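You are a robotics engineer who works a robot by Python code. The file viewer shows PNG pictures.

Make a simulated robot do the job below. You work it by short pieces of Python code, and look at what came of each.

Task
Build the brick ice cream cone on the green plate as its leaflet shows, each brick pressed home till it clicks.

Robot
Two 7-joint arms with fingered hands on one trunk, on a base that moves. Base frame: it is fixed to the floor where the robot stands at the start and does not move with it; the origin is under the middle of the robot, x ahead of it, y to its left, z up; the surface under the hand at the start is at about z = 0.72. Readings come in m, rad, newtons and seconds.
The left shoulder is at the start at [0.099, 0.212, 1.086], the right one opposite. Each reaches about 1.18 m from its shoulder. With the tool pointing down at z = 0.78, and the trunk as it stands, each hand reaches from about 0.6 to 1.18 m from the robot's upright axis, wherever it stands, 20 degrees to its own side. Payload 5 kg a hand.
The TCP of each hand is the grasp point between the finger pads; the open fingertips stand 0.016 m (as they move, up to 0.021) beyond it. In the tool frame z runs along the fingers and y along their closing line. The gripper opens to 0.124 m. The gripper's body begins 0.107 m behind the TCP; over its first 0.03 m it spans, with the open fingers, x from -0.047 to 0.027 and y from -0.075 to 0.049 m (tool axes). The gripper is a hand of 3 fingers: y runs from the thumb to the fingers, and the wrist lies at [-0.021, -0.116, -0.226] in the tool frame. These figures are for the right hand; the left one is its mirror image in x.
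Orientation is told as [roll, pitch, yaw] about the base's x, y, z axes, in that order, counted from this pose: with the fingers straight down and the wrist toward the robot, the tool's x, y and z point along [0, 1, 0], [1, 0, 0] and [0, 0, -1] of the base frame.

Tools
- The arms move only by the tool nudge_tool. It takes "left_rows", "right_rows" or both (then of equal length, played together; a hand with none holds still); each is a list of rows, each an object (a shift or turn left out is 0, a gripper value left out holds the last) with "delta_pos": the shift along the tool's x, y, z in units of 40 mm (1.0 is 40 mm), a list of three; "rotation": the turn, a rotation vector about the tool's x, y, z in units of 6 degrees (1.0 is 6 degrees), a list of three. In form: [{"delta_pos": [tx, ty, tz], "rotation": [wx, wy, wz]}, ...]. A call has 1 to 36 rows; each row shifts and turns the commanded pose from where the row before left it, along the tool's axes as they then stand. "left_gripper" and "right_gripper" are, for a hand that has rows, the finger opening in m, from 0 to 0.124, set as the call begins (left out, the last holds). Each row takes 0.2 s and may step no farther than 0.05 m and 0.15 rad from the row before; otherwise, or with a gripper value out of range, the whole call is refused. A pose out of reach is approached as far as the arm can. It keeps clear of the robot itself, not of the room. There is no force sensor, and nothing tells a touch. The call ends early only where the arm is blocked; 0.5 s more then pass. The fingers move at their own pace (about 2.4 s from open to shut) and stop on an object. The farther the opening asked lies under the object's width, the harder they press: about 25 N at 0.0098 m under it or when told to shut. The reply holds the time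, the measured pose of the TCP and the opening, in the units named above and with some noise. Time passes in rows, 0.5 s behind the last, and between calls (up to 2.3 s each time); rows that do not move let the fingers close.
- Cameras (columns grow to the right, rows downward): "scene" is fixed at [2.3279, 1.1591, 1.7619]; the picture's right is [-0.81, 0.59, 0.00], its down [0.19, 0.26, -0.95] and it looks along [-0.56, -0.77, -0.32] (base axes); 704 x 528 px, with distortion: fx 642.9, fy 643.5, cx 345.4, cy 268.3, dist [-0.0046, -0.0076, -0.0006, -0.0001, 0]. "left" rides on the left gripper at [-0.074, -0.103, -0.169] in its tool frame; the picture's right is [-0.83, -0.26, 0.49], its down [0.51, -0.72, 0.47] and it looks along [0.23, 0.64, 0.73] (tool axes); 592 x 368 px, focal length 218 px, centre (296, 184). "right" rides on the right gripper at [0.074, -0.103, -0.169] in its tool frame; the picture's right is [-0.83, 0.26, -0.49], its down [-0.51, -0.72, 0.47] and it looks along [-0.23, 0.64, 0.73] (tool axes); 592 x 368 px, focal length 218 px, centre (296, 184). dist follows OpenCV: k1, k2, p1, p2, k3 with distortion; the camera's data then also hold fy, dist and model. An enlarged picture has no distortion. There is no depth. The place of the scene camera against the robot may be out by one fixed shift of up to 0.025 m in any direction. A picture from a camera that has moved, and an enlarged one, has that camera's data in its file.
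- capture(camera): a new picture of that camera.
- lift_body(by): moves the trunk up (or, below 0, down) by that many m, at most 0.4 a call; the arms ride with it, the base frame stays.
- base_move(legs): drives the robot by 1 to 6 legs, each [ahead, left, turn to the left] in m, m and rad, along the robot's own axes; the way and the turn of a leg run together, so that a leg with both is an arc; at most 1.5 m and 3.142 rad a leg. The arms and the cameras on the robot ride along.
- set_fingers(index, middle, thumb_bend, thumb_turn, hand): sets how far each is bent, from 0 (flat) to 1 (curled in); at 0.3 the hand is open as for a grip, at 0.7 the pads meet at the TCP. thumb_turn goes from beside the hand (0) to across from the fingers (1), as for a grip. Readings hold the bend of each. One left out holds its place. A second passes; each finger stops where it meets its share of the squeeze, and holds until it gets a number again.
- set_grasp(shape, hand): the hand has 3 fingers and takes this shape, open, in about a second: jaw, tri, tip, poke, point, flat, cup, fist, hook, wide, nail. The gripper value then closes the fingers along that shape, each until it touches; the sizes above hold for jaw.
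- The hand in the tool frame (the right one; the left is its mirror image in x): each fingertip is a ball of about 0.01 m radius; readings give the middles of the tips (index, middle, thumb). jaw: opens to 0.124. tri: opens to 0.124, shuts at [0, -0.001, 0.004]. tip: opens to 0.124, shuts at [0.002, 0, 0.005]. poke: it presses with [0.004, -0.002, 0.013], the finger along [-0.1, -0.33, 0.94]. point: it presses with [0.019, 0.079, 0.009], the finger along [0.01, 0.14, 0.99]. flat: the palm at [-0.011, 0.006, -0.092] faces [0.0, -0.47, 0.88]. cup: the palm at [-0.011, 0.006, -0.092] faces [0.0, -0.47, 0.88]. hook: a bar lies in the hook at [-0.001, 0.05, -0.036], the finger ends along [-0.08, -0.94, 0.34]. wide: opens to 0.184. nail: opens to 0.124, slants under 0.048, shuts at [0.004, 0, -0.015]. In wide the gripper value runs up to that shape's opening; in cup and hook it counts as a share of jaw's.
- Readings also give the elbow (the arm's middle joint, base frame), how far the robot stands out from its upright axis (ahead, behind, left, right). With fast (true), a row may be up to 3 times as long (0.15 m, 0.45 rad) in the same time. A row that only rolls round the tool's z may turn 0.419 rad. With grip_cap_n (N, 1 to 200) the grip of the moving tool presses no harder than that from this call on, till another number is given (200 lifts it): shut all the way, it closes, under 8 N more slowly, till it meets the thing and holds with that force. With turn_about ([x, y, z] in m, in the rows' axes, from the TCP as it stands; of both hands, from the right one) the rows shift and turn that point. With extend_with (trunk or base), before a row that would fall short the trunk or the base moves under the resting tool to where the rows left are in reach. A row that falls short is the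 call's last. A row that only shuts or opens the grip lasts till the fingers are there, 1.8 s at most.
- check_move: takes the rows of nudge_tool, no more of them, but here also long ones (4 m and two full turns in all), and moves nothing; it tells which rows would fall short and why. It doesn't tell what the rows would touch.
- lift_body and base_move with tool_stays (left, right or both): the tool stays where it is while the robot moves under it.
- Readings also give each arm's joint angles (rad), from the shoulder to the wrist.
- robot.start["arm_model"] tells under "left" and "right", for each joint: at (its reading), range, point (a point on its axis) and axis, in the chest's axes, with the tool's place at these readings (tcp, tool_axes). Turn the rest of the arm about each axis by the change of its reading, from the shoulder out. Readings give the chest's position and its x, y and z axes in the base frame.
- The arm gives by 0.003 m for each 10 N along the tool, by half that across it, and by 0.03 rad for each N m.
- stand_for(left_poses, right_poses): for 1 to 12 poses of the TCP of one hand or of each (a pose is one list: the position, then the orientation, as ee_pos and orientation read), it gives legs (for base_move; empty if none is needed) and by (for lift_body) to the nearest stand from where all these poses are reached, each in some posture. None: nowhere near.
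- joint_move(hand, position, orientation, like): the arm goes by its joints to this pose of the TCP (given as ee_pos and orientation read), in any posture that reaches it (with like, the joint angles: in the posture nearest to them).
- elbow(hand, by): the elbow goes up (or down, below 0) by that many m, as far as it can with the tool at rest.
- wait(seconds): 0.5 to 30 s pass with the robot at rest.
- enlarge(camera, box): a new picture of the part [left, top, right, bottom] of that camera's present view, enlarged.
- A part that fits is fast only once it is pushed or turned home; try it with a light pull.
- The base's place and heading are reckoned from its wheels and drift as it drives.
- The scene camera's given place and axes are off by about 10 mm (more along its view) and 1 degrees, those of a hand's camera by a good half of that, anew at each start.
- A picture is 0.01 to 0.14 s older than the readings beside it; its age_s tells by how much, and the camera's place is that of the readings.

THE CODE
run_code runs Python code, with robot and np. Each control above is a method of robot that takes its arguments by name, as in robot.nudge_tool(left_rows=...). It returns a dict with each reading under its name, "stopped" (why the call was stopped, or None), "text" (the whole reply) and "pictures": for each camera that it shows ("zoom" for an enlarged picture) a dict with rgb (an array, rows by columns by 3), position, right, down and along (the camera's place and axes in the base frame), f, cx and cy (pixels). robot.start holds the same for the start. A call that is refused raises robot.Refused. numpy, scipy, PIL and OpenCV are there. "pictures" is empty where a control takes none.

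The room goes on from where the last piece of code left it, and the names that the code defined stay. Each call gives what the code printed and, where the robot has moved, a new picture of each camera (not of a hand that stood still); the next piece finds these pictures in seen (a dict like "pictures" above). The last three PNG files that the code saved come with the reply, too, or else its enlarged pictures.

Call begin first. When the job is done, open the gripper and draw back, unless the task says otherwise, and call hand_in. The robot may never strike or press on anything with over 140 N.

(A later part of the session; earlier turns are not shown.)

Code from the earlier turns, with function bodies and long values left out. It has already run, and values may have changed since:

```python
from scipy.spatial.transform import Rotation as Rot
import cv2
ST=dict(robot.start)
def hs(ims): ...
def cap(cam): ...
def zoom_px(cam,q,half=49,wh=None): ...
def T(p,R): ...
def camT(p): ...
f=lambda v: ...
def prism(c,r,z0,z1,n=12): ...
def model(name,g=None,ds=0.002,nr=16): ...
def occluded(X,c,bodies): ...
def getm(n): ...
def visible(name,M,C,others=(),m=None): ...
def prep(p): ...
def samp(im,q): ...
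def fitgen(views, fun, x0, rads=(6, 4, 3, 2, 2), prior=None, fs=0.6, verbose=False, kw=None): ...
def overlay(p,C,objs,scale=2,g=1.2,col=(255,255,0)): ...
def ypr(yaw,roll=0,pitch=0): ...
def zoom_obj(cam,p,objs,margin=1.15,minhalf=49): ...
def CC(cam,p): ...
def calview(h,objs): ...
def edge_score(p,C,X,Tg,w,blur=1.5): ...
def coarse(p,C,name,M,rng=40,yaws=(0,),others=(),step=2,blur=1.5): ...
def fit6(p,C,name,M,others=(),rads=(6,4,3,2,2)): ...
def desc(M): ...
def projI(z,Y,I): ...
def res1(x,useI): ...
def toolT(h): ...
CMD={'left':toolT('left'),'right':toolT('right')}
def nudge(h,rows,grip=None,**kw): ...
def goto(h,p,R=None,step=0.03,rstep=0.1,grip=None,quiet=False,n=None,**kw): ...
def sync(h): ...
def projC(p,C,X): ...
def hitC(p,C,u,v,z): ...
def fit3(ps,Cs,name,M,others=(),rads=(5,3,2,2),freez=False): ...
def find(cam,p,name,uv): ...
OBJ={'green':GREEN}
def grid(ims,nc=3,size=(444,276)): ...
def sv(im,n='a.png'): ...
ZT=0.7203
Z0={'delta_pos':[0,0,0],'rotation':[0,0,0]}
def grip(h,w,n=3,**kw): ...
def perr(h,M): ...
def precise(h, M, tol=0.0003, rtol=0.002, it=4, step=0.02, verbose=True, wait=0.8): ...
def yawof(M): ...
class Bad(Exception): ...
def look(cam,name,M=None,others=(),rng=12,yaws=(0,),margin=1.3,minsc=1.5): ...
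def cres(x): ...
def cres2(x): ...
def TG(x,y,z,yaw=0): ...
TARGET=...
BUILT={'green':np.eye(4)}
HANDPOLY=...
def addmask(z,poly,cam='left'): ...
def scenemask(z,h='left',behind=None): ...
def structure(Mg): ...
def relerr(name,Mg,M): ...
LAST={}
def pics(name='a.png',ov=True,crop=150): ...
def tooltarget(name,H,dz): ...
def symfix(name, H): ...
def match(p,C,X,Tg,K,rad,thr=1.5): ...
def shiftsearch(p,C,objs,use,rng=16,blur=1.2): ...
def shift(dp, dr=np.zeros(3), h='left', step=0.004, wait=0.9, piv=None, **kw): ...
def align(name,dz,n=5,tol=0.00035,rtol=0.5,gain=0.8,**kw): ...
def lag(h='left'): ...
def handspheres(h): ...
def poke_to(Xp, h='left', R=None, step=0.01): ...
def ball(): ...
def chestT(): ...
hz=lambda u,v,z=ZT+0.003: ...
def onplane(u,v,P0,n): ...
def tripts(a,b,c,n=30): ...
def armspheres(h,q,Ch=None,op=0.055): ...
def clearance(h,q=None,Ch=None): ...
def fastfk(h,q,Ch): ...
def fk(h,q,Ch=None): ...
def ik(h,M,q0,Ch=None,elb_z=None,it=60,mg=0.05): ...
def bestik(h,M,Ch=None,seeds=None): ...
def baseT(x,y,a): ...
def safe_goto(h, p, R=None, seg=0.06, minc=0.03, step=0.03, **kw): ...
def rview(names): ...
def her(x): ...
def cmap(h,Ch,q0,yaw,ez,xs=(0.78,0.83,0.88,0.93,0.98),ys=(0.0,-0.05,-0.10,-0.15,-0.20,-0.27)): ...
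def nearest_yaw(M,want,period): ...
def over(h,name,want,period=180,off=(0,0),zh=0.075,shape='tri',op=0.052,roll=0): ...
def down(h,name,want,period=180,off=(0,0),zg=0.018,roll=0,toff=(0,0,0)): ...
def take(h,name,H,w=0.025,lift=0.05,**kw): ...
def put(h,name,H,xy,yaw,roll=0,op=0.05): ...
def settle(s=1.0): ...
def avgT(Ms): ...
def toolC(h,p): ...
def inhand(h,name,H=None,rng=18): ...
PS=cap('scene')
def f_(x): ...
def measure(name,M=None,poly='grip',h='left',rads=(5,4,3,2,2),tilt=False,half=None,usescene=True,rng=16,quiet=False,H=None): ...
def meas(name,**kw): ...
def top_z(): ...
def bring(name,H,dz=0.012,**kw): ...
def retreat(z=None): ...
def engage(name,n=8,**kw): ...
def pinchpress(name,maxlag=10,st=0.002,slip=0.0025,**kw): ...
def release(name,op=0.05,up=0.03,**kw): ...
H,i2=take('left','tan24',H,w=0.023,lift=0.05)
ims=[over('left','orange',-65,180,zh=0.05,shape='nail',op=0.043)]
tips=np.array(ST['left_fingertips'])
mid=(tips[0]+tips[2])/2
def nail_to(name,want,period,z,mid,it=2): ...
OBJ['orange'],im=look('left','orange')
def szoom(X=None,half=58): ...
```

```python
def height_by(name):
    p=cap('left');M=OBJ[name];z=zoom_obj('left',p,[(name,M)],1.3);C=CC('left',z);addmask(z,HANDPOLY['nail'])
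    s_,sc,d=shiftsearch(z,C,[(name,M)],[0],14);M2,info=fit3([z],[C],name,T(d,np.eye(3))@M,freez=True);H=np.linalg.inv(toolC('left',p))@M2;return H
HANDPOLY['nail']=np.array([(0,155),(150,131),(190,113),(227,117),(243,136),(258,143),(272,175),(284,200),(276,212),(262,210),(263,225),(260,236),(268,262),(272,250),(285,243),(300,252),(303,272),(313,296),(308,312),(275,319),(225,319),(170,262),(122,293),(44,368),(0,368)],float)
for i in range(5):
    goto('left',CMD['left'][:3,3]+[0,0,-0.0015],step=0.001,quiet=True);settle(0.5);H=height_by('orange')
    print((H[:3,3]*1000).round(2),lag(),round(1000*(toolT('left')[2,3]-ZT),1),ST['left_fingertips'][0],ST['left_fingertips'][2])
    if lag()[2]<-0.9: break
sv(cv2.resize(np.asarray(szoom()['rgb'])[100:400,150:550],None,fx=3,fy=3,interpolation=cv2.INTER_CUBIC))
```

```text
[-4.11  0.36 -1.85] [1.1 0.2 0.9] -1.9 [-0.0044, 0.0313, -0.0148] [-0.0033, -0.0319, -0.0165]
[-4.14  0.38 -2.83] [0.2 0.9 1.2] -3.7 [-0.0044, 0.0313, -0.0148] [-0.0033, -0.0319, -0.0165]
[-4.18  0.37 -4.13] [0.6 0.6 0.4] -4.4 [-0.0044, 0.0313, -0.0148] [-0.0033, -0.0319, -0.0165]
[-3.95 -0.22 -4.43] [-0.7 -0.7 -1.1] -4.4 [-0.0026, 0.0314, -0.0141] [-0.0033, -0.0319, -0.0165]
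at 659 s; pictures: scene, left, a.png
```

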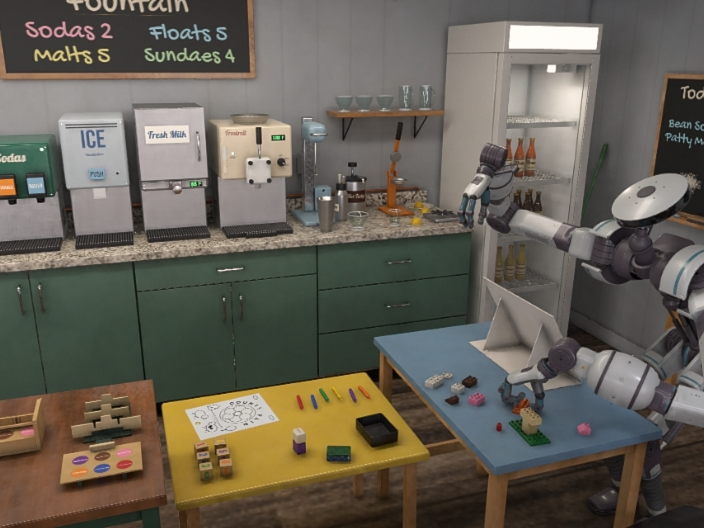

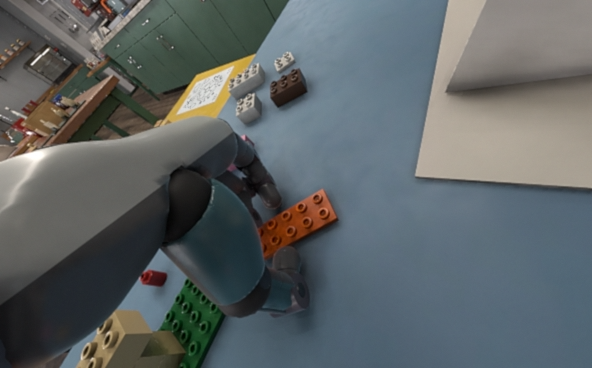

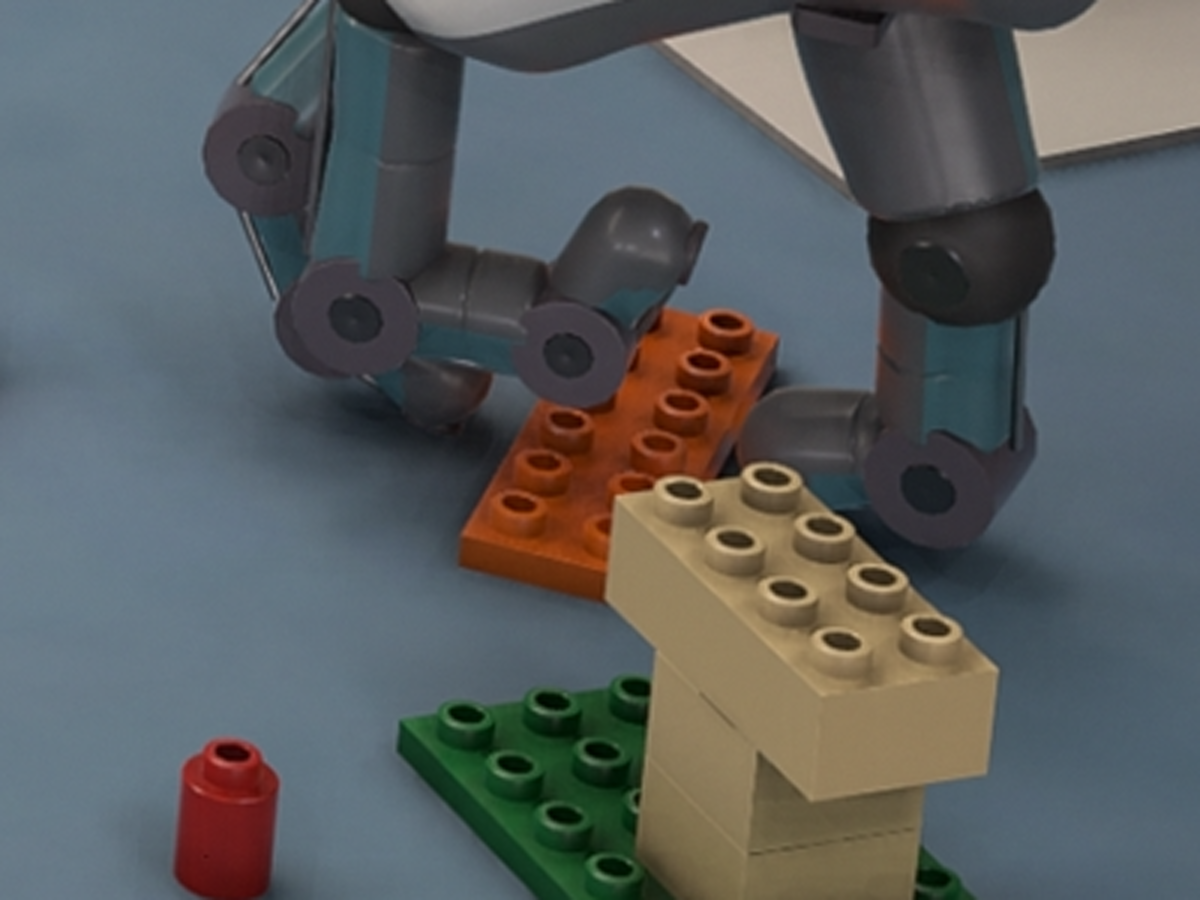

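```python
r=nudge('left',[Z0]*6,0.0,grip_cap_n=5);settle(0.5);print(ST['left_opening'],ST['left_fingertips'],lag())
H=height_by('orange');print(desc(H))
a=np.asarray(szoom()['rgb'])[100:400,150:550]
goto('left',CMD['left'][:3,3]+[0,0,0.016],step=0.008,quiet=True);settle(0.6);print(ST['left_opening'],ST['left_fingertips'])
b=np.asarray(szoom()['rgb'])[100:400,150:550]
sv(cv2.resize(hs([a,b]),None,fx=2,fy=2,interpolation=cv2.INTER_CUBIC))
H2,im=inhand('left','orange',H);print(desc(toolT('left')@H2));sv(im,'b.png')
```

```text
0.0255 [[-0.005, 0.0219, -0.0155], [0.0138, -0.0041, -0.0676], [-0.003, -0.0258, -0.0161]] [-0.4 -0.6 -0.4]
[-4.3   0.07 -5.07] [-179.78   -0.02    0.59]
0.0246 [[-0.0051, 0.0209, -0.0139], [0.0138, -0.0041, -0.0676], [-0.003, -0.0258, -0.0161]]
inhand orange [-3.36 -1.53  3.93] [-0.07  4.89 -1.12] sc 0.05 261 0.87 0.48
Traceback (most recent call last):
  File "code69", line 8, in <module>
    H2,im=inhand('left','orange',H);print(desc(toolT('left')@H2));sv(im,'b.png')
          ~~~~~~^^^^^^^^^^^^^^^^^^^
  File "code54", line 13, in inhand
    if sc<1.0: sv(overlay(z,C,[(name,M2)],1),'bad.png');raise Bad('in hand?')
                                                        ^^^^^^^^^^^^^^^^^^^^^
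Bad: in hand?
at 663 s; pictures: scene, left, a.png, bad.png
```

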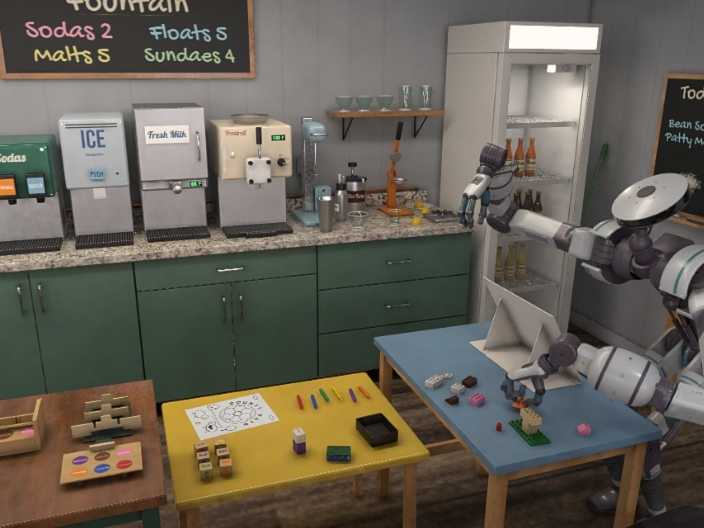

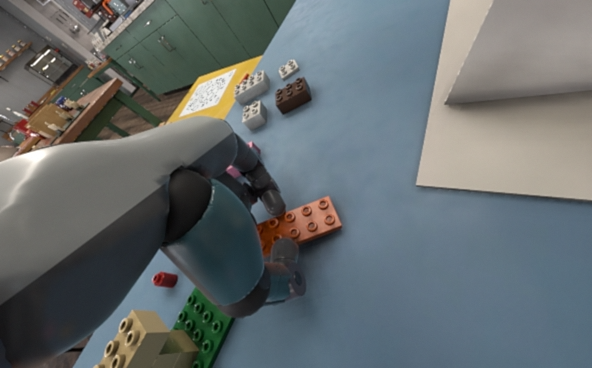

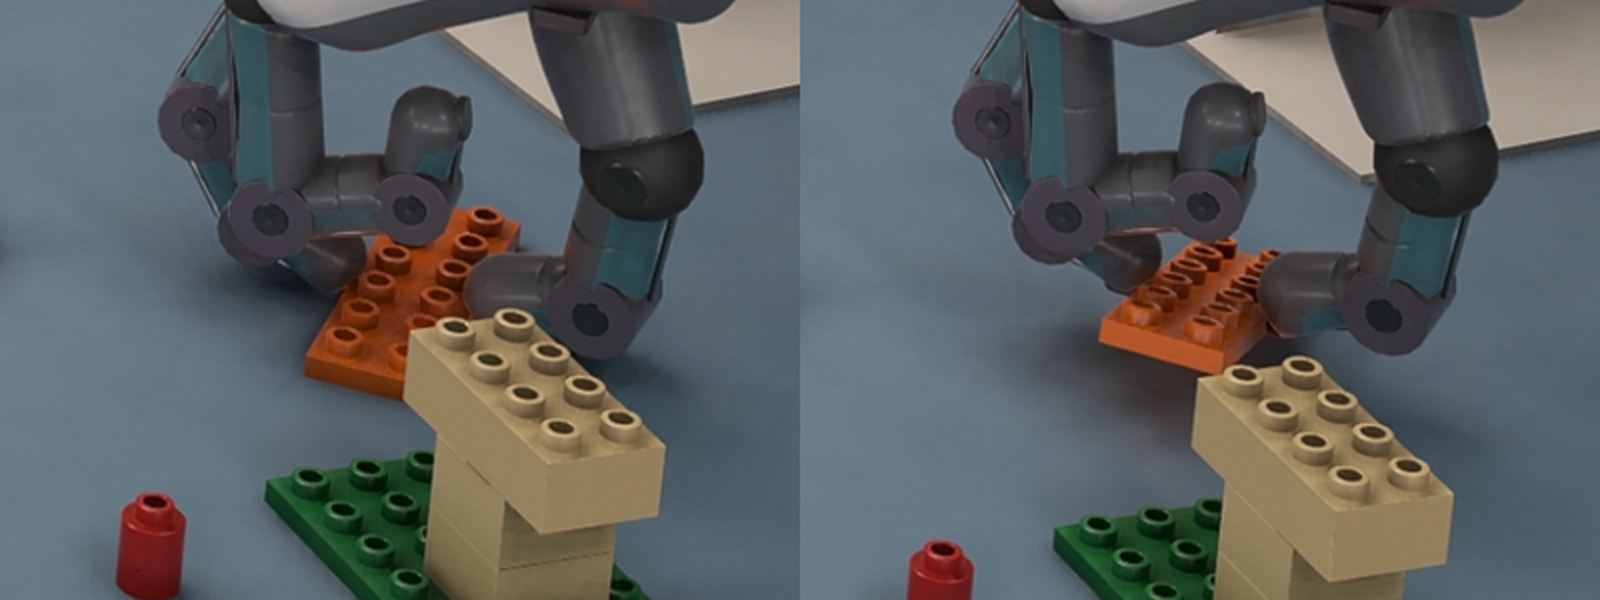

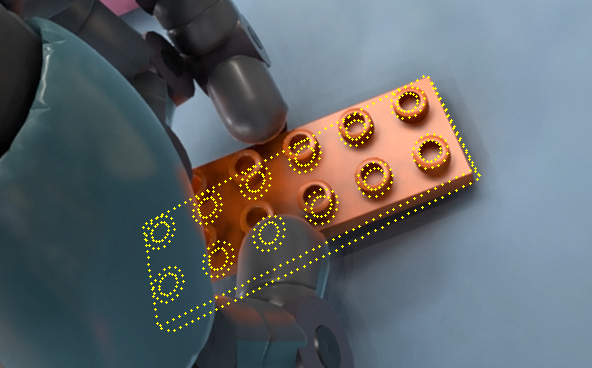

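```python
goto('left',CMD['left'][:3,3]+[0,0,-0.0152],step=0.004,quiet=True);settle(0.5);print(lag())
grip('left',0.043,4);goto('left',CMD['left'][:3,3]+[0,0,0.04],step=0.008,quiet=True);goto('left',CMD['left'][:3,3]+[-0.005,0,0.05],step=0.015,quiet=True)
nudge('left',[Z0],None,grip_cap_n=200)
ims=[over('left','orange',-65,180,zh=0.09,shape='tri',op=0.046)]
H,i2=down('left','orange',-65,180,zg=0.0195,toff=(0,0.001,0));ims+=i2[1:]
HANDPOLY['nail_']=HANDPOLY['nail'];
def height_by(name,poly='open'):
    p=cap('left');M=OBJ[name];z=zoom_obj('left',p,[(name,M)],1.3);C=CC('left',z);addmask(z,HANDPOLY[poly])
    s_,sc,d=shiftsearch(z,C,[(name,M)],[0],14);M2,info=fit3([z],[C],name,T(d,np.eye(3))@M,freez=True);H=np.linalg.inv(toolC('left',p))@M2;return H
l0=lag()[2];prev=height_by('orange')[2,3]
for i in range(6):
    goto('left',CMD['left'][:3,3]+[0,0,-0.0012],step=0.001,quiet=True);settle(0.5);H=height_by('orange')
    print((H[:3,3]*1000).round(2),lag(),round(1000*(toolT('left')[2,3]-ZT),1),ST['left_fingertips'])
    if H[2,3]<0.0152 or (prev-H[2,3]<0.0003 and lag()[2]<l0-1): break
    prev=H[2,3]
sv(cv2.resize(np.asarray(szoom()['rgb'])[100:400,150:550],None,fx=3,fy=3,interpolation=cv2.INTER_CUBIC));sv(hs(ims),'b.png')
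```

```text
[-0.5  0.3 -2.9]
left at [0.8085 0.0136 0.8104] min clearance 0.063 elbow [0.6226, 0.5198, 0.8932] q [ 1.52  0.86 -0.83  2.06  1.18 -1.28  0.13]
orange [808.15  12.76 720.3 ] [ 0.    0.   22.32] 2.85 486 0.29 0.9 | z-free [807.7  13.  721.4] 0.2
orange [808.    13.46 720.3 ] [ 0.    0.   22.27] 2.78 470 0.3 0.89 | z-free [807.8  13.6 720.7] 0.3
orange [807.38  11.73 720.3 ] [ 0.    0.   22.22] 2.66 451 0.35 0.85 | z-free [807.6  11.5 719.8] 0.3
   in tool [-1.22  2.73 20.5 ] [179.94  -0.    -0.23] {'upper': 0.349, 'fore': 0.136, 'wrist': 0.121, 'hand': 0.13, 'palm': 0.135, 'cam': 0.079, 'fing': 0.101, 'thumb': 0.104}
[-0.88  3.39 18.56] [ 0.3 -0.2  0.7] 18.4 [[-0.0118, 0.0331, 0.005], [0.0133, 0.0335, 0.0052], [0.0002, -0.0344, 0.0034]]
[-0.89  3.36 17.49] [ 0.3 -0.8  0.6] 17.3 [[-0.0118, 0.0331, 0.005], [0.0133, 0.0335, 0.0052], [0.0002, -0.0344, 0.0034]]
[-0.86  3.39 16.59] [-0.4 -0.2 -0.4] 17.1 [[-0.0118, 0.0331, 0.005], [0.0133, 0.0335, 0.0052], [0.0002, -0.0344, 0.0034]]
[-0.87  3.39 15.74] [ 1.3  1.2 -0.3] 15.8 [[-0.0118, 0.0331, 0.005], [0.0133, 0.0335, 0.0052], [0.0002, -0.0344, 0.0034]]
[-0.81  3.43 15.98] [ 1.2  1.4 -1.8] 16.1 [[-0.0127, 0.032, 0.0049], [0.0133, 0.0335, 0.0052], [0.0002, -0.0334, 0.0039]]
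at 685 s; pictures: scene, left, a.png, b.png
```

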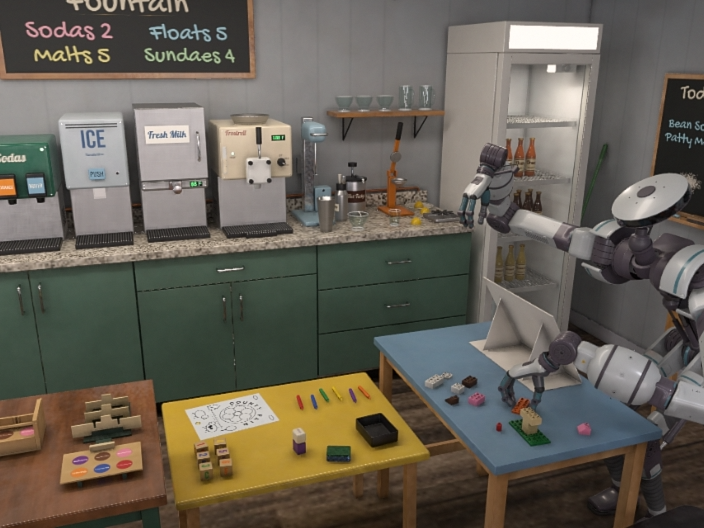

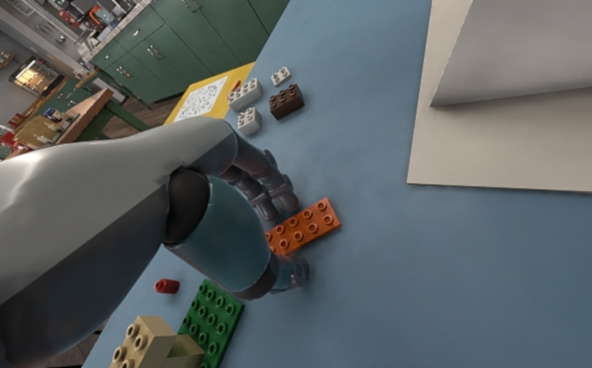

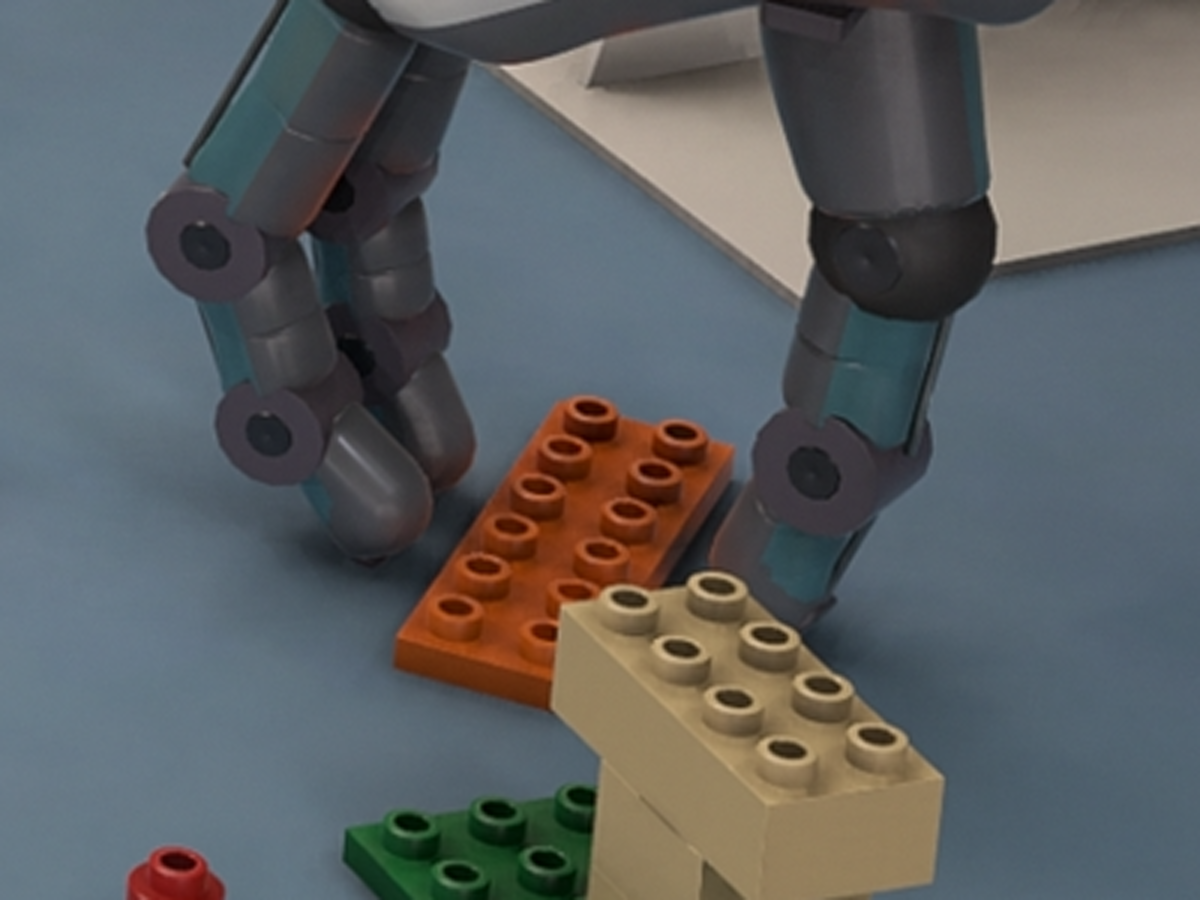

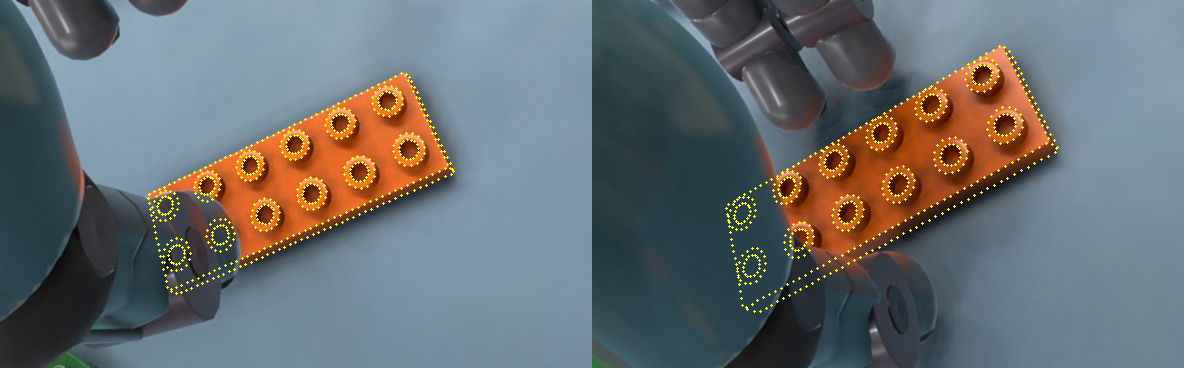

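```python
goto('left',CMD['left'][:3,3]+[0,0,0.001],step=0.001,quiet=True)
r=nudge('left',[Z0]*6,0.0,grip_cap_n=8);settle(0.5);print(ST['left_opening'],ST['left_fingertips'],lag())
H=height_by('orange','grip');print(desc(H))
a=np.asarray(szoom()['rgb'])[100:400,150:550]
goto('left',CMD['left'][:3,3]+[0,0,0.016],step=0.004,quiet=True);settle(0.6);print(ST['left_opening'],ST['left_fingertips'])
b=np.asarray(szoom()['rgb'])[100:400,150:550]
sv(cv2.resize(hs([a,b]),None,fx=2,fy=2,interpolation=cv2.INTER_CUBIC))
H2,im=inhand('left','orange',H);print(desc(toolT('left')@H2));sv(im,'b.png')
```

```text
0.0222 [[-0.0119, 0.0169, 0.005], [0.012, 0.0172, 0.0047], [0.0006, -0.0248, 0.0026]] [ 1.5  1.  -1. ]
[-0.77  7.74 19.71] [-179.96   -0.13   -1.18]
0.0 [[-0.0109, 0.0059, 0.005], [0.0121, 0.0055, 0.0056], [-0.0002, -0.0109, 0.0039]]
inhand orange [ 0.23  9.38 27.89] [-2.82  2.93 -1.9 ] sc 0.18 146 0.77 0.51
Traceback (most recent call last):
  File "code71", line 9, in <module>
    H2,im=inhand('left','orange',H);print(desc(toolT('left')@H2));sv(im,'b.png')
          ~~~~~~^^^^^^^^^^^^^^^^^^^
  File "code54", line 13, in inhand
    if sc<1.0: sv(overlay(z,C,[(name,M2)],1),'bad.png');raise Bad('in hand?')
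                                                        ^^^^^^^^^^^^^^^^^^^^^
Bad: in hand?
at 689 s; pictures: scene, left, a.png, bad.png
```

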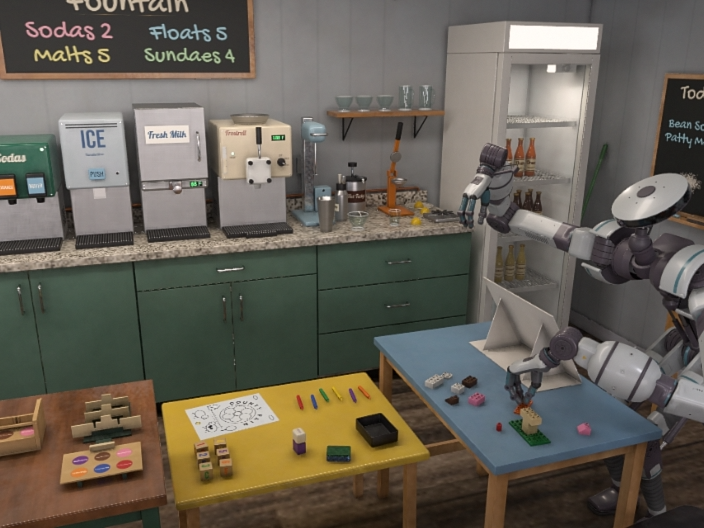

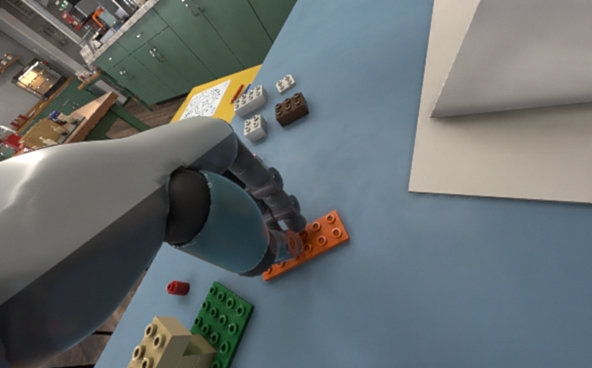

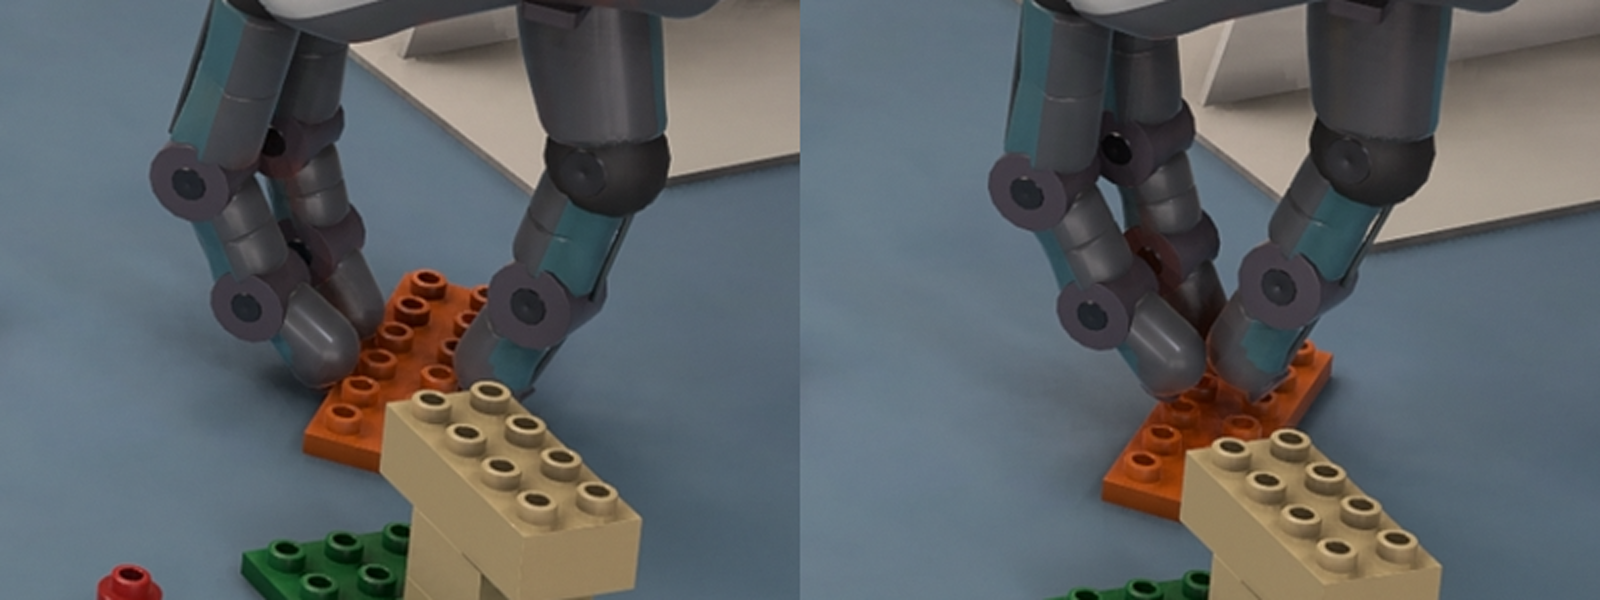

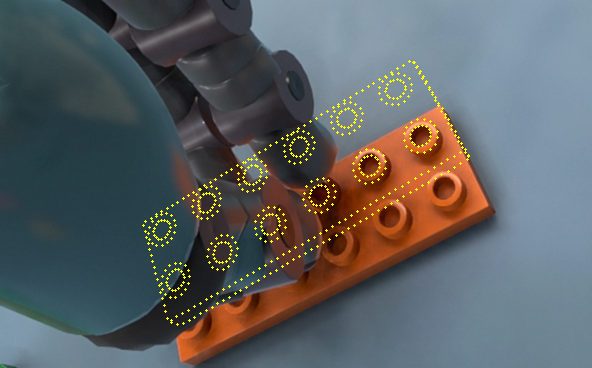

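```python
goto('left',CMD['left'][:3,3]+[0,0,0.055],step=0.015,quiet=True)
ims=[over('left','orange',-67,180,zh=0.07,shape='nail',op=0.043)];print(ST['left_fingertips'])
def nail_down(name,want,period,mid):
    nail_to(name,want,period,0.012,mid,1);OBJ[name],im=look('left',name)
    nail_to(name,want,period,0.0,mid);OBJ[name],im=look('left',name);H=height_by(name,'nail');print((H[:3,3]*1000).round(2),lag())
    e=H[:2,3]-[mid[0],mid[1]+0.001]
    if np.abs(e).max()>0.0008:
        goto('left',CMD['left'][:3,3]+CMD['left'][:3,:3]@np.r_[e*0.8,0],quiet=True);settle(0.6);H=height_by(name,'nail');print((H[:3,3]*1000).round(2),lag())
    l0=lag()[2]
    for i in range(7):
        prev=H[2,3];goto('left',CMD['left'][:3,3]+[0,0,-0.0015],step=0.001,quiet=True);settle(0.5);H=height_by(name,'nail')
        print((H[:3,3]*1000).round(2),lag(),ST['left_fingertips'][0],ST['left_fingertips'][2])
        if H[2,3]<-0.0035 and (prev-H[2,3]<0.0006): break
    return H
H=nail_down('orange',-67,180,np.array([-0.0035,-0.001,0]))
r=nudge('left',[Z0]*5,0.0,grip_cap_n=5);print(ST['left_opening'],ST['left_fingertips'],lag())
r=nudge('left',[Z0]*3,0.0,grip_cap_n=10);print(ST['left_opening'],ST['left_fingertips'],lag())
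H=height_by('orange','nail');print(desc(H))
def sc_(X=None): return np.asarray(szoom(X)['rgb'])[100:400,150:550]
X0=toolT('left')[:3,3]+[0,0,0.01];fr=[sc_(X0)]
for i in range(3):
    goto('left',CMD['left'][:3,3]+[0,0,0.008],step=0.004,quiet=True);settle(0.5);print(ST['left_opening'],ST['left_fingertips']);fr.append(sc_(X0))
sv(grid(fr,2,(800,600)))
```

```text
left at [0.8064 0.0112 0.7894] min clearance 0.069 elbow [0.6177, 0.5173, 0.8871] q [ 1.5   0.86 -0.86  2.04  1.19 -1.24  0.06]
orange [805.09  18.72 720.3 ] [ 0.    0.   21.53] 2.13 435 0.28 0.92 | z-free [805.3  18.5 719.6] 0.22
[[-0.0038, 0.0312, -0.015], [0.0131, -0.0039, -0.0562], [-0.0031, -0.0313, -0.0156]]
orange [805.65  18.65 720.3 ] [ 0.    0.   21.51] 2.73 454 0.3 0.87 | z-free [805.5  18.8 720.7] 0.32
orange [806.8   18.72 720.3 ] [ 0.    0.   21.48] 2.68 449 0.34 0.85 | z-free [806.4  19.  721. ] 0.3
[-5.07 -1.09 -0.5 ] [ 0.9 -1.8  1.5]
[-3.94  0.7  -0.39] [0.8 0.9 0.6]
[-4.01  0.57 -1.7 ] [ 0.5 -0.1 -0.3] [-0.0038, 0.0312, -0.015] [-0.0031, -0.0313, -0.0156]
[-3.12  0.04 -3.67] [0.2 0.8 1.2] [-0.0038, 0.0312, -0.015] [-0.0031, -0.0313, -0.0156]
[-3.15  0.14 -4.57] [-0.2 -1.   0.7] [-0.0038, 0.0312, -0.015] [-0.0031, -0.0313, -0.0156]
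[-3.51  0.43 -4.73] [ 0.2 -1.  -0.7] [-0.0032, 0.0311, -0.015] [-0.0031, -0.0313, -0.0156]
0.0249 [[-0.0046, 0.022, -0.0137], [0.0119, -0.004, -0.0666], [-0.0031, -0.0253, -0.0161]] [ 1.1  0.6 -0.1]
0.0247 [[-0.0046, 0.022, -0.0137], [0.0109, -0.0041, -0.0662], [-0.0031, -0.0253, -0.0161]] [ 1.2  0.4 -0.2]
[-3.89  0.18 -4.63] [-179.9    -0.07    0.28]
0.0226 [[-0.0045, 0.0214, -0.0144], [0.0115, -0.0035, -0.0711], [-0.0031, -0.0253, -0.0161]]
0.0226 [[-0.0045, 0.0214, -0.0144], [0.0115, -0.0035, -0.0711], [-0.0031, -0.0253, -0.0161]]
0.0226 [[-0.0045, 0.0214, -0.0144], [0.0115, -0.0035, -0.0711], [-0.0031, -0.0253, -0.0161]]
at 713 s; pictures: scene, left, a.png
```

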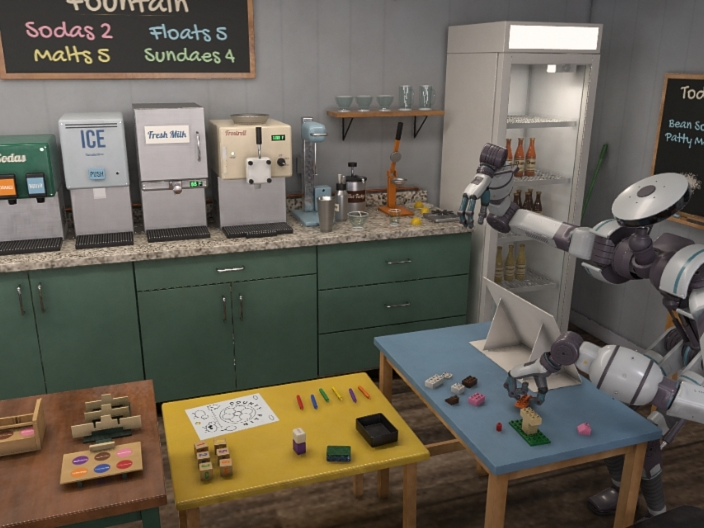

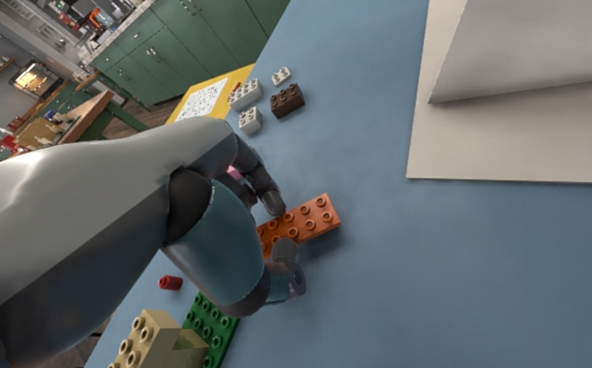

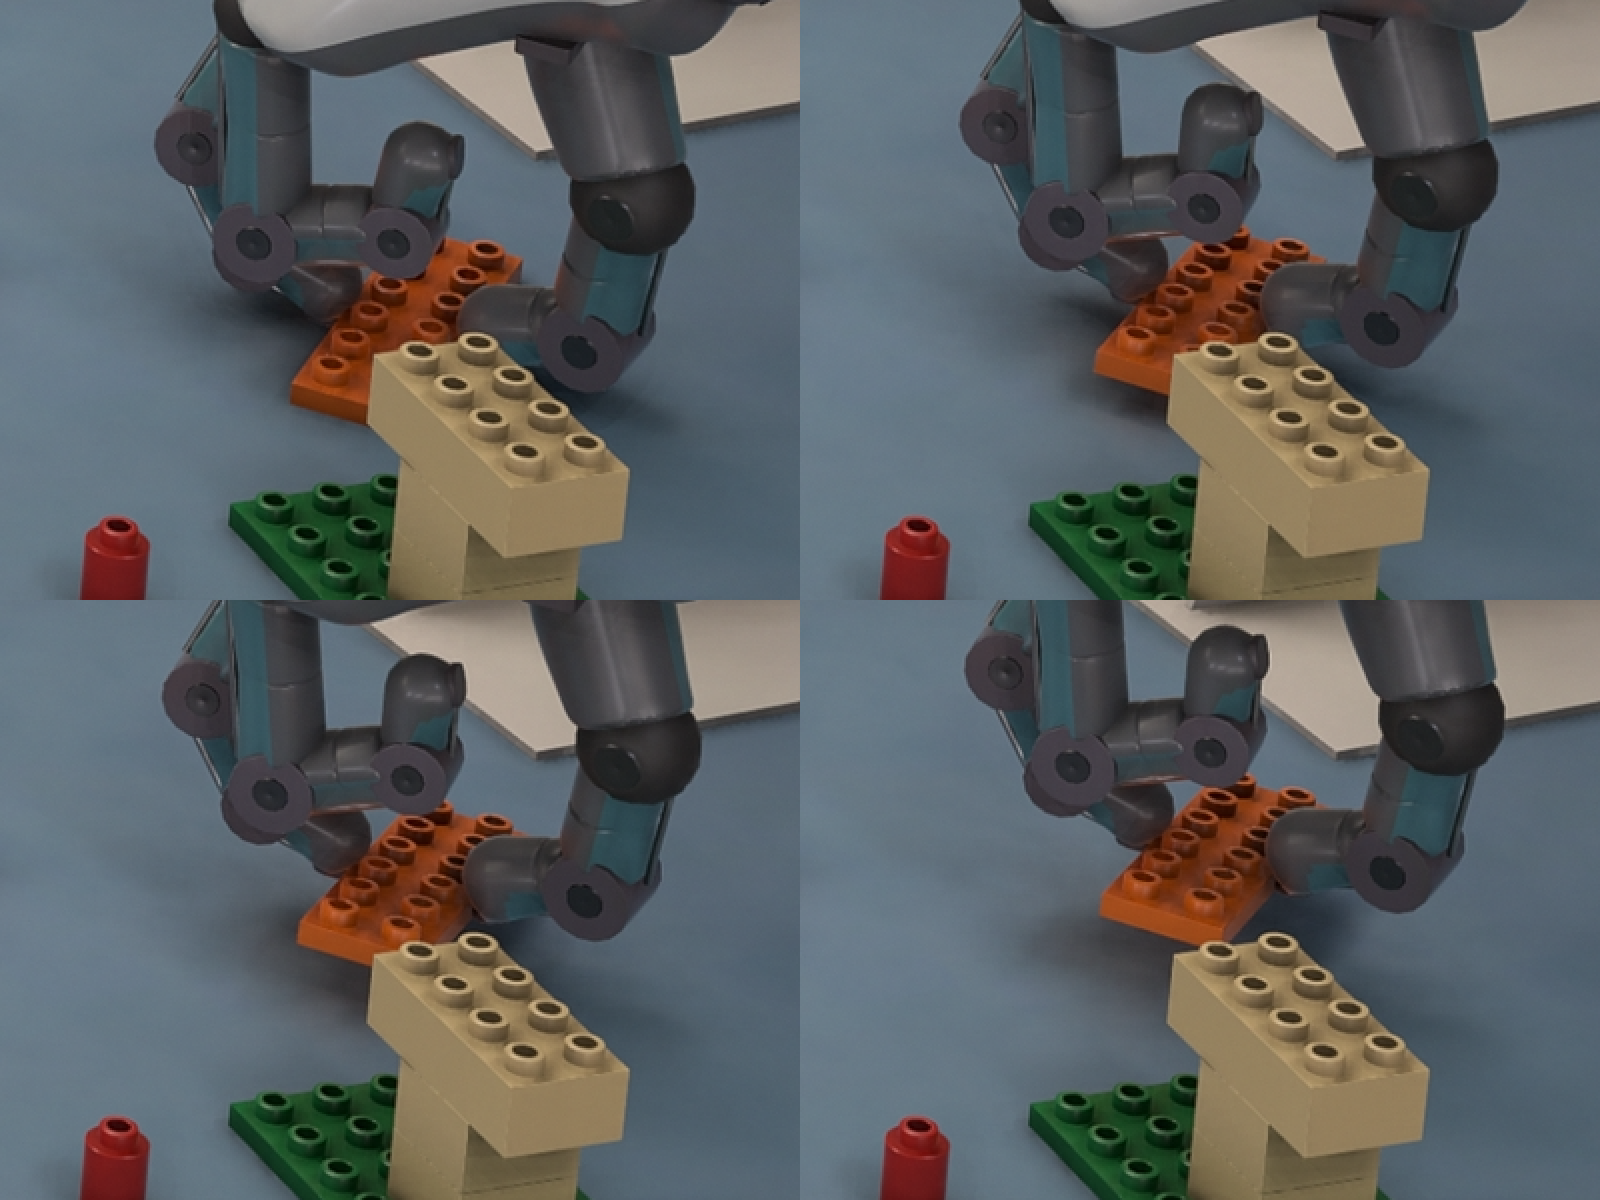

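```python
HANDPOLY['nailgrip']=np.array([(0,155),(150,131),(190,113),(227,117),(243,136),(258,143),(274,178),(288,205),(284,216),(273,219),(258,208),(262,222),(258,232),(266,258),(270,243),(284,235),(298,243),(301,262),(309,280),(305,297),(275,308),(225,319),(170,262),(122,293),(44,368),(0,368)],float)
def inhand2(name,H,poly,tilts=range(-16,17,2),rolls=(-3,0,3),h='left'):
    p=cap(h);Tl=toolC(h,p);z=zoom_obj(h,p,[(name,Tl@H)],1.3);C=CC(h,z);addmask(z,HANDPOLY[poly],h);best=(-9,)
    for t in tilts:
      for r_ in rolls:
        M=Tl@T(H[:3,3],Rot.from_rotvec(np.radians([r_,t,0])).as_matrix()@H[:3,:3]);s_,sc,d=shiftsearch(z,C,[(name,M)],[0],14)
        if sc>best[0]: best=(sc,T(d,np.eye(3))@M,t,r_)
    M2,info=fit6(z,C,name,best[1],rads=(7,5,4,3,2,2));H2=np.linalg.inv(Tl)@M2
    print('inhand',best[0].round(2),best[2:],desc(H2),info['n'],round(info['med'],2),round(info['inl'],2));return H2,overlay(z,C,[(name,M2)],2)
H2,im=inhand2('orange',H,'nailgrip');sv(im)
goto('left',CMD['left'][:3,3]+[0,0,0.03],step=0.008,quiet=True);settle(2);H3,im=inhand2('orange',H2,'nailgrip',(-2,0,2),(0,))
```

```text
inhand 3.2 (6, 0) [-3.4  -0.24 -2.32] [179.2    6.43   0.36] 356 0.28 0.88
inhand 3.33 (0, 0) [-3.4  -0.26 -2.3 ] [179.24   6.51   0.4 ] 357 0.3 0.85
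at 716 s; pictures: scene, left, a.png
```

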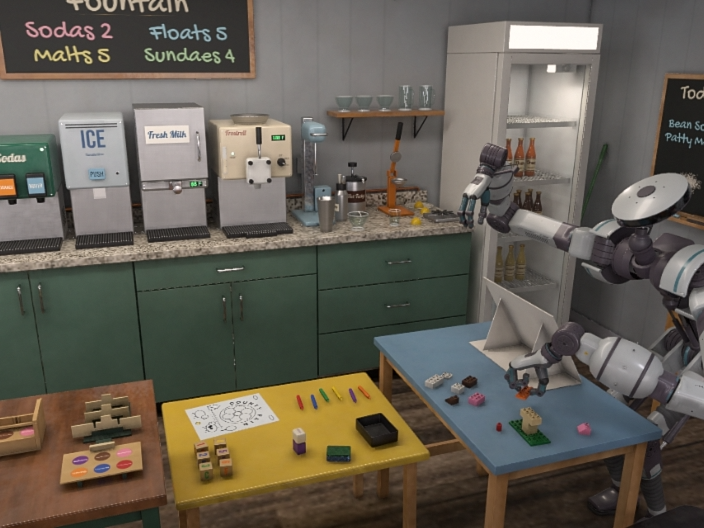

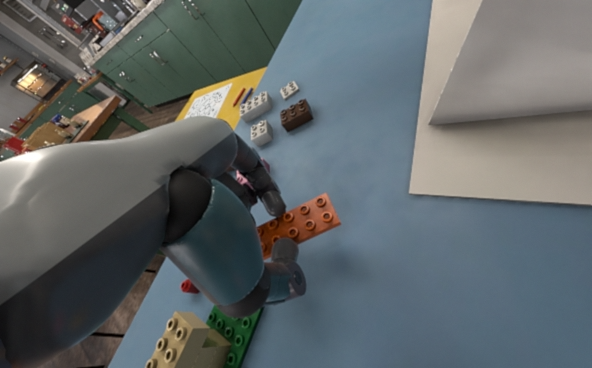

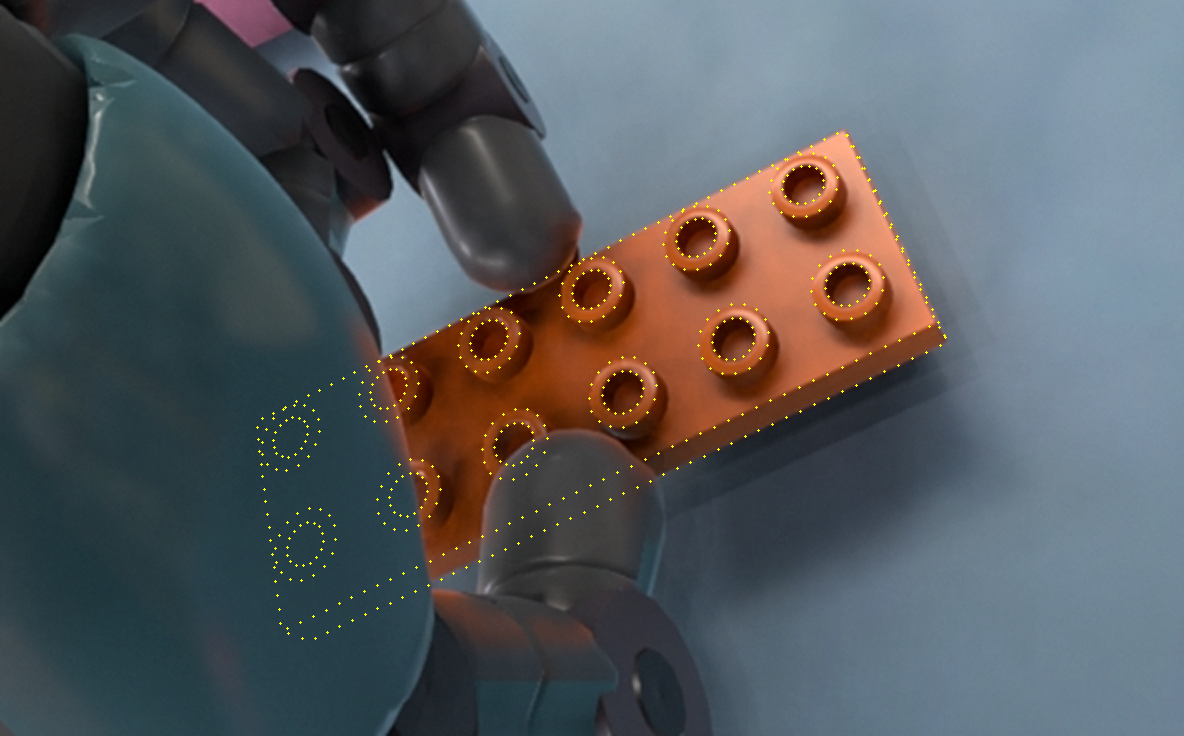

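```python
goto('left',[CMD['left'][0,3],CMD['left'][1,3],0.825],step=0.01,quiet=True)
Hs=symfix('orange',H3);Tt=tooltarget('orange',Hs,0.04);print(desc(Tt),top_z())
goto('left',Tt[:3,3],Tt[:3,:3],step=0.012,rstep=0.06);settle()
H4,im=inhand2('orange',Hs,'nailgrip',(-4,-2,0,2,4),(0,))
bring('orange',H4,poly='nailgrip');print(align('orange',0.0065,poly='nailgrip',rtol=0.45,n=6));pics()
```

```text
[909.64 124.91 821.62] [-179.19    6.5    69.06] 0.7885995098139923
left pos [0.9085 0.1267 0.822 ] ori [ -6.5   0.6 -20.8] open 0.0226 t 720.7 stop None
inhand 2.92 (-4, 0) [-4.24 -0.27 -2.3 ] [-178.48   -6.56  177.91] 363 0.28 0.9
left at [0.9097 0.1254 0.8167] min clearance 0.155 elbow [0.5939, 0.5663, 0.9106] q [ 1.47  0.98 -0.74  1.98  0.98 -1.32  0.68]
orange err [-0.32  0.45 23.44] deg [ 1.11  0.2  -2.53] | H [-3.5 -0.2 -2. ] | plate [908.4 122.1] -111.43  | lag [-0.3  0.3 -0.9] | sc 3.2 2.1 Hs:639/0.32 Hp:355/0.27 Ss:1325/0.42 Sp:308/0.40
orange err [ 0.6  -0.26 13.04] deg [-0.13 -0.01 -0.04] | H [-3.5 -0.2 -2. ] | plate [908.4 122.1] -111.43  | lag [-0.4  0.5 -0.2] | sc 3.3 3.8 Hs:598/0.30 Hp:359/0.30 Ss:1211/0.38 Sp:316/0.42
orange err [-0.45 -0.16  6.31] deg [-0.24  0.06 -0.07] | H [-3.5 -0.2 -2. ] | plate [908.4 122.2] -111.44  | lag [-0.   0.6  0.4] | sc 3.3 3.8 Hs:580/0.30 Hp:356/0.27 Ss:1099/0.36 Sp:310/0.45
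orange err [-0.45  0.04  6.22] deg [ 0.29  0.02 -0.05] | H [-3.4 -0.2 -2. ] | plate [908.4 122.2] -111.43  | lag [0.4 0.5 0.6] | sc 3.3 3.8 Hs:558/0.31 Hp:356/0.26 Ss:1135/0.40 Sp:309/0.47
orange err [ 0.53 -0.22  6.2 ] deg [ 0.32 -0.01 -0.08] | H [-3.4 -0.2 -2. ] | plate [908.4 122.2] -111.44  | lag [-1.   1.   0.6] | sc 3.3 3.7 Hs:581/0.30 Hp:358/0.26 Ss:1096/0.36 Sp:304/0.47
orange err [-0.47 -0.15  7.23] deg [-0.21  0.14 -0.08] | H [-3.5 -0.2 -2. ] | plate [908.4 122.2] -111.44  | lag [0.9 0.6 0.2] | sc 3.2 3.8 Hs:594/0.31 Hp:358/0.25 Ss:1098/0.36 Sp:314/0.46
orange err [-0.29  0.27  6.26] deg [-1.32  0.2   1.03] | H [-3.6  0.2 -2.1] | plate [908.4 122.2] -111.45  | lag [0.2 1.  0.2] | sc 3.4 3.2 Hs:558/0.32 Hp:359/0.24 Ss:1096/0.36 Sp:298/0.44
orange err [0.38 0.7  6.32] deg [-0.38 -0.03  0.67] | H [-3.6  0.2 -2. ] | plate [908.4 122.2] -111.44  | lag [ 0.2  0.6 -0.9] | sc 3.3 3.8 Hs:550/0.31 Hp:358/0.28 Ss:1099/0.37 Sp:292/0.43
False
at 734 s; pictures: scene, left, a.png
```

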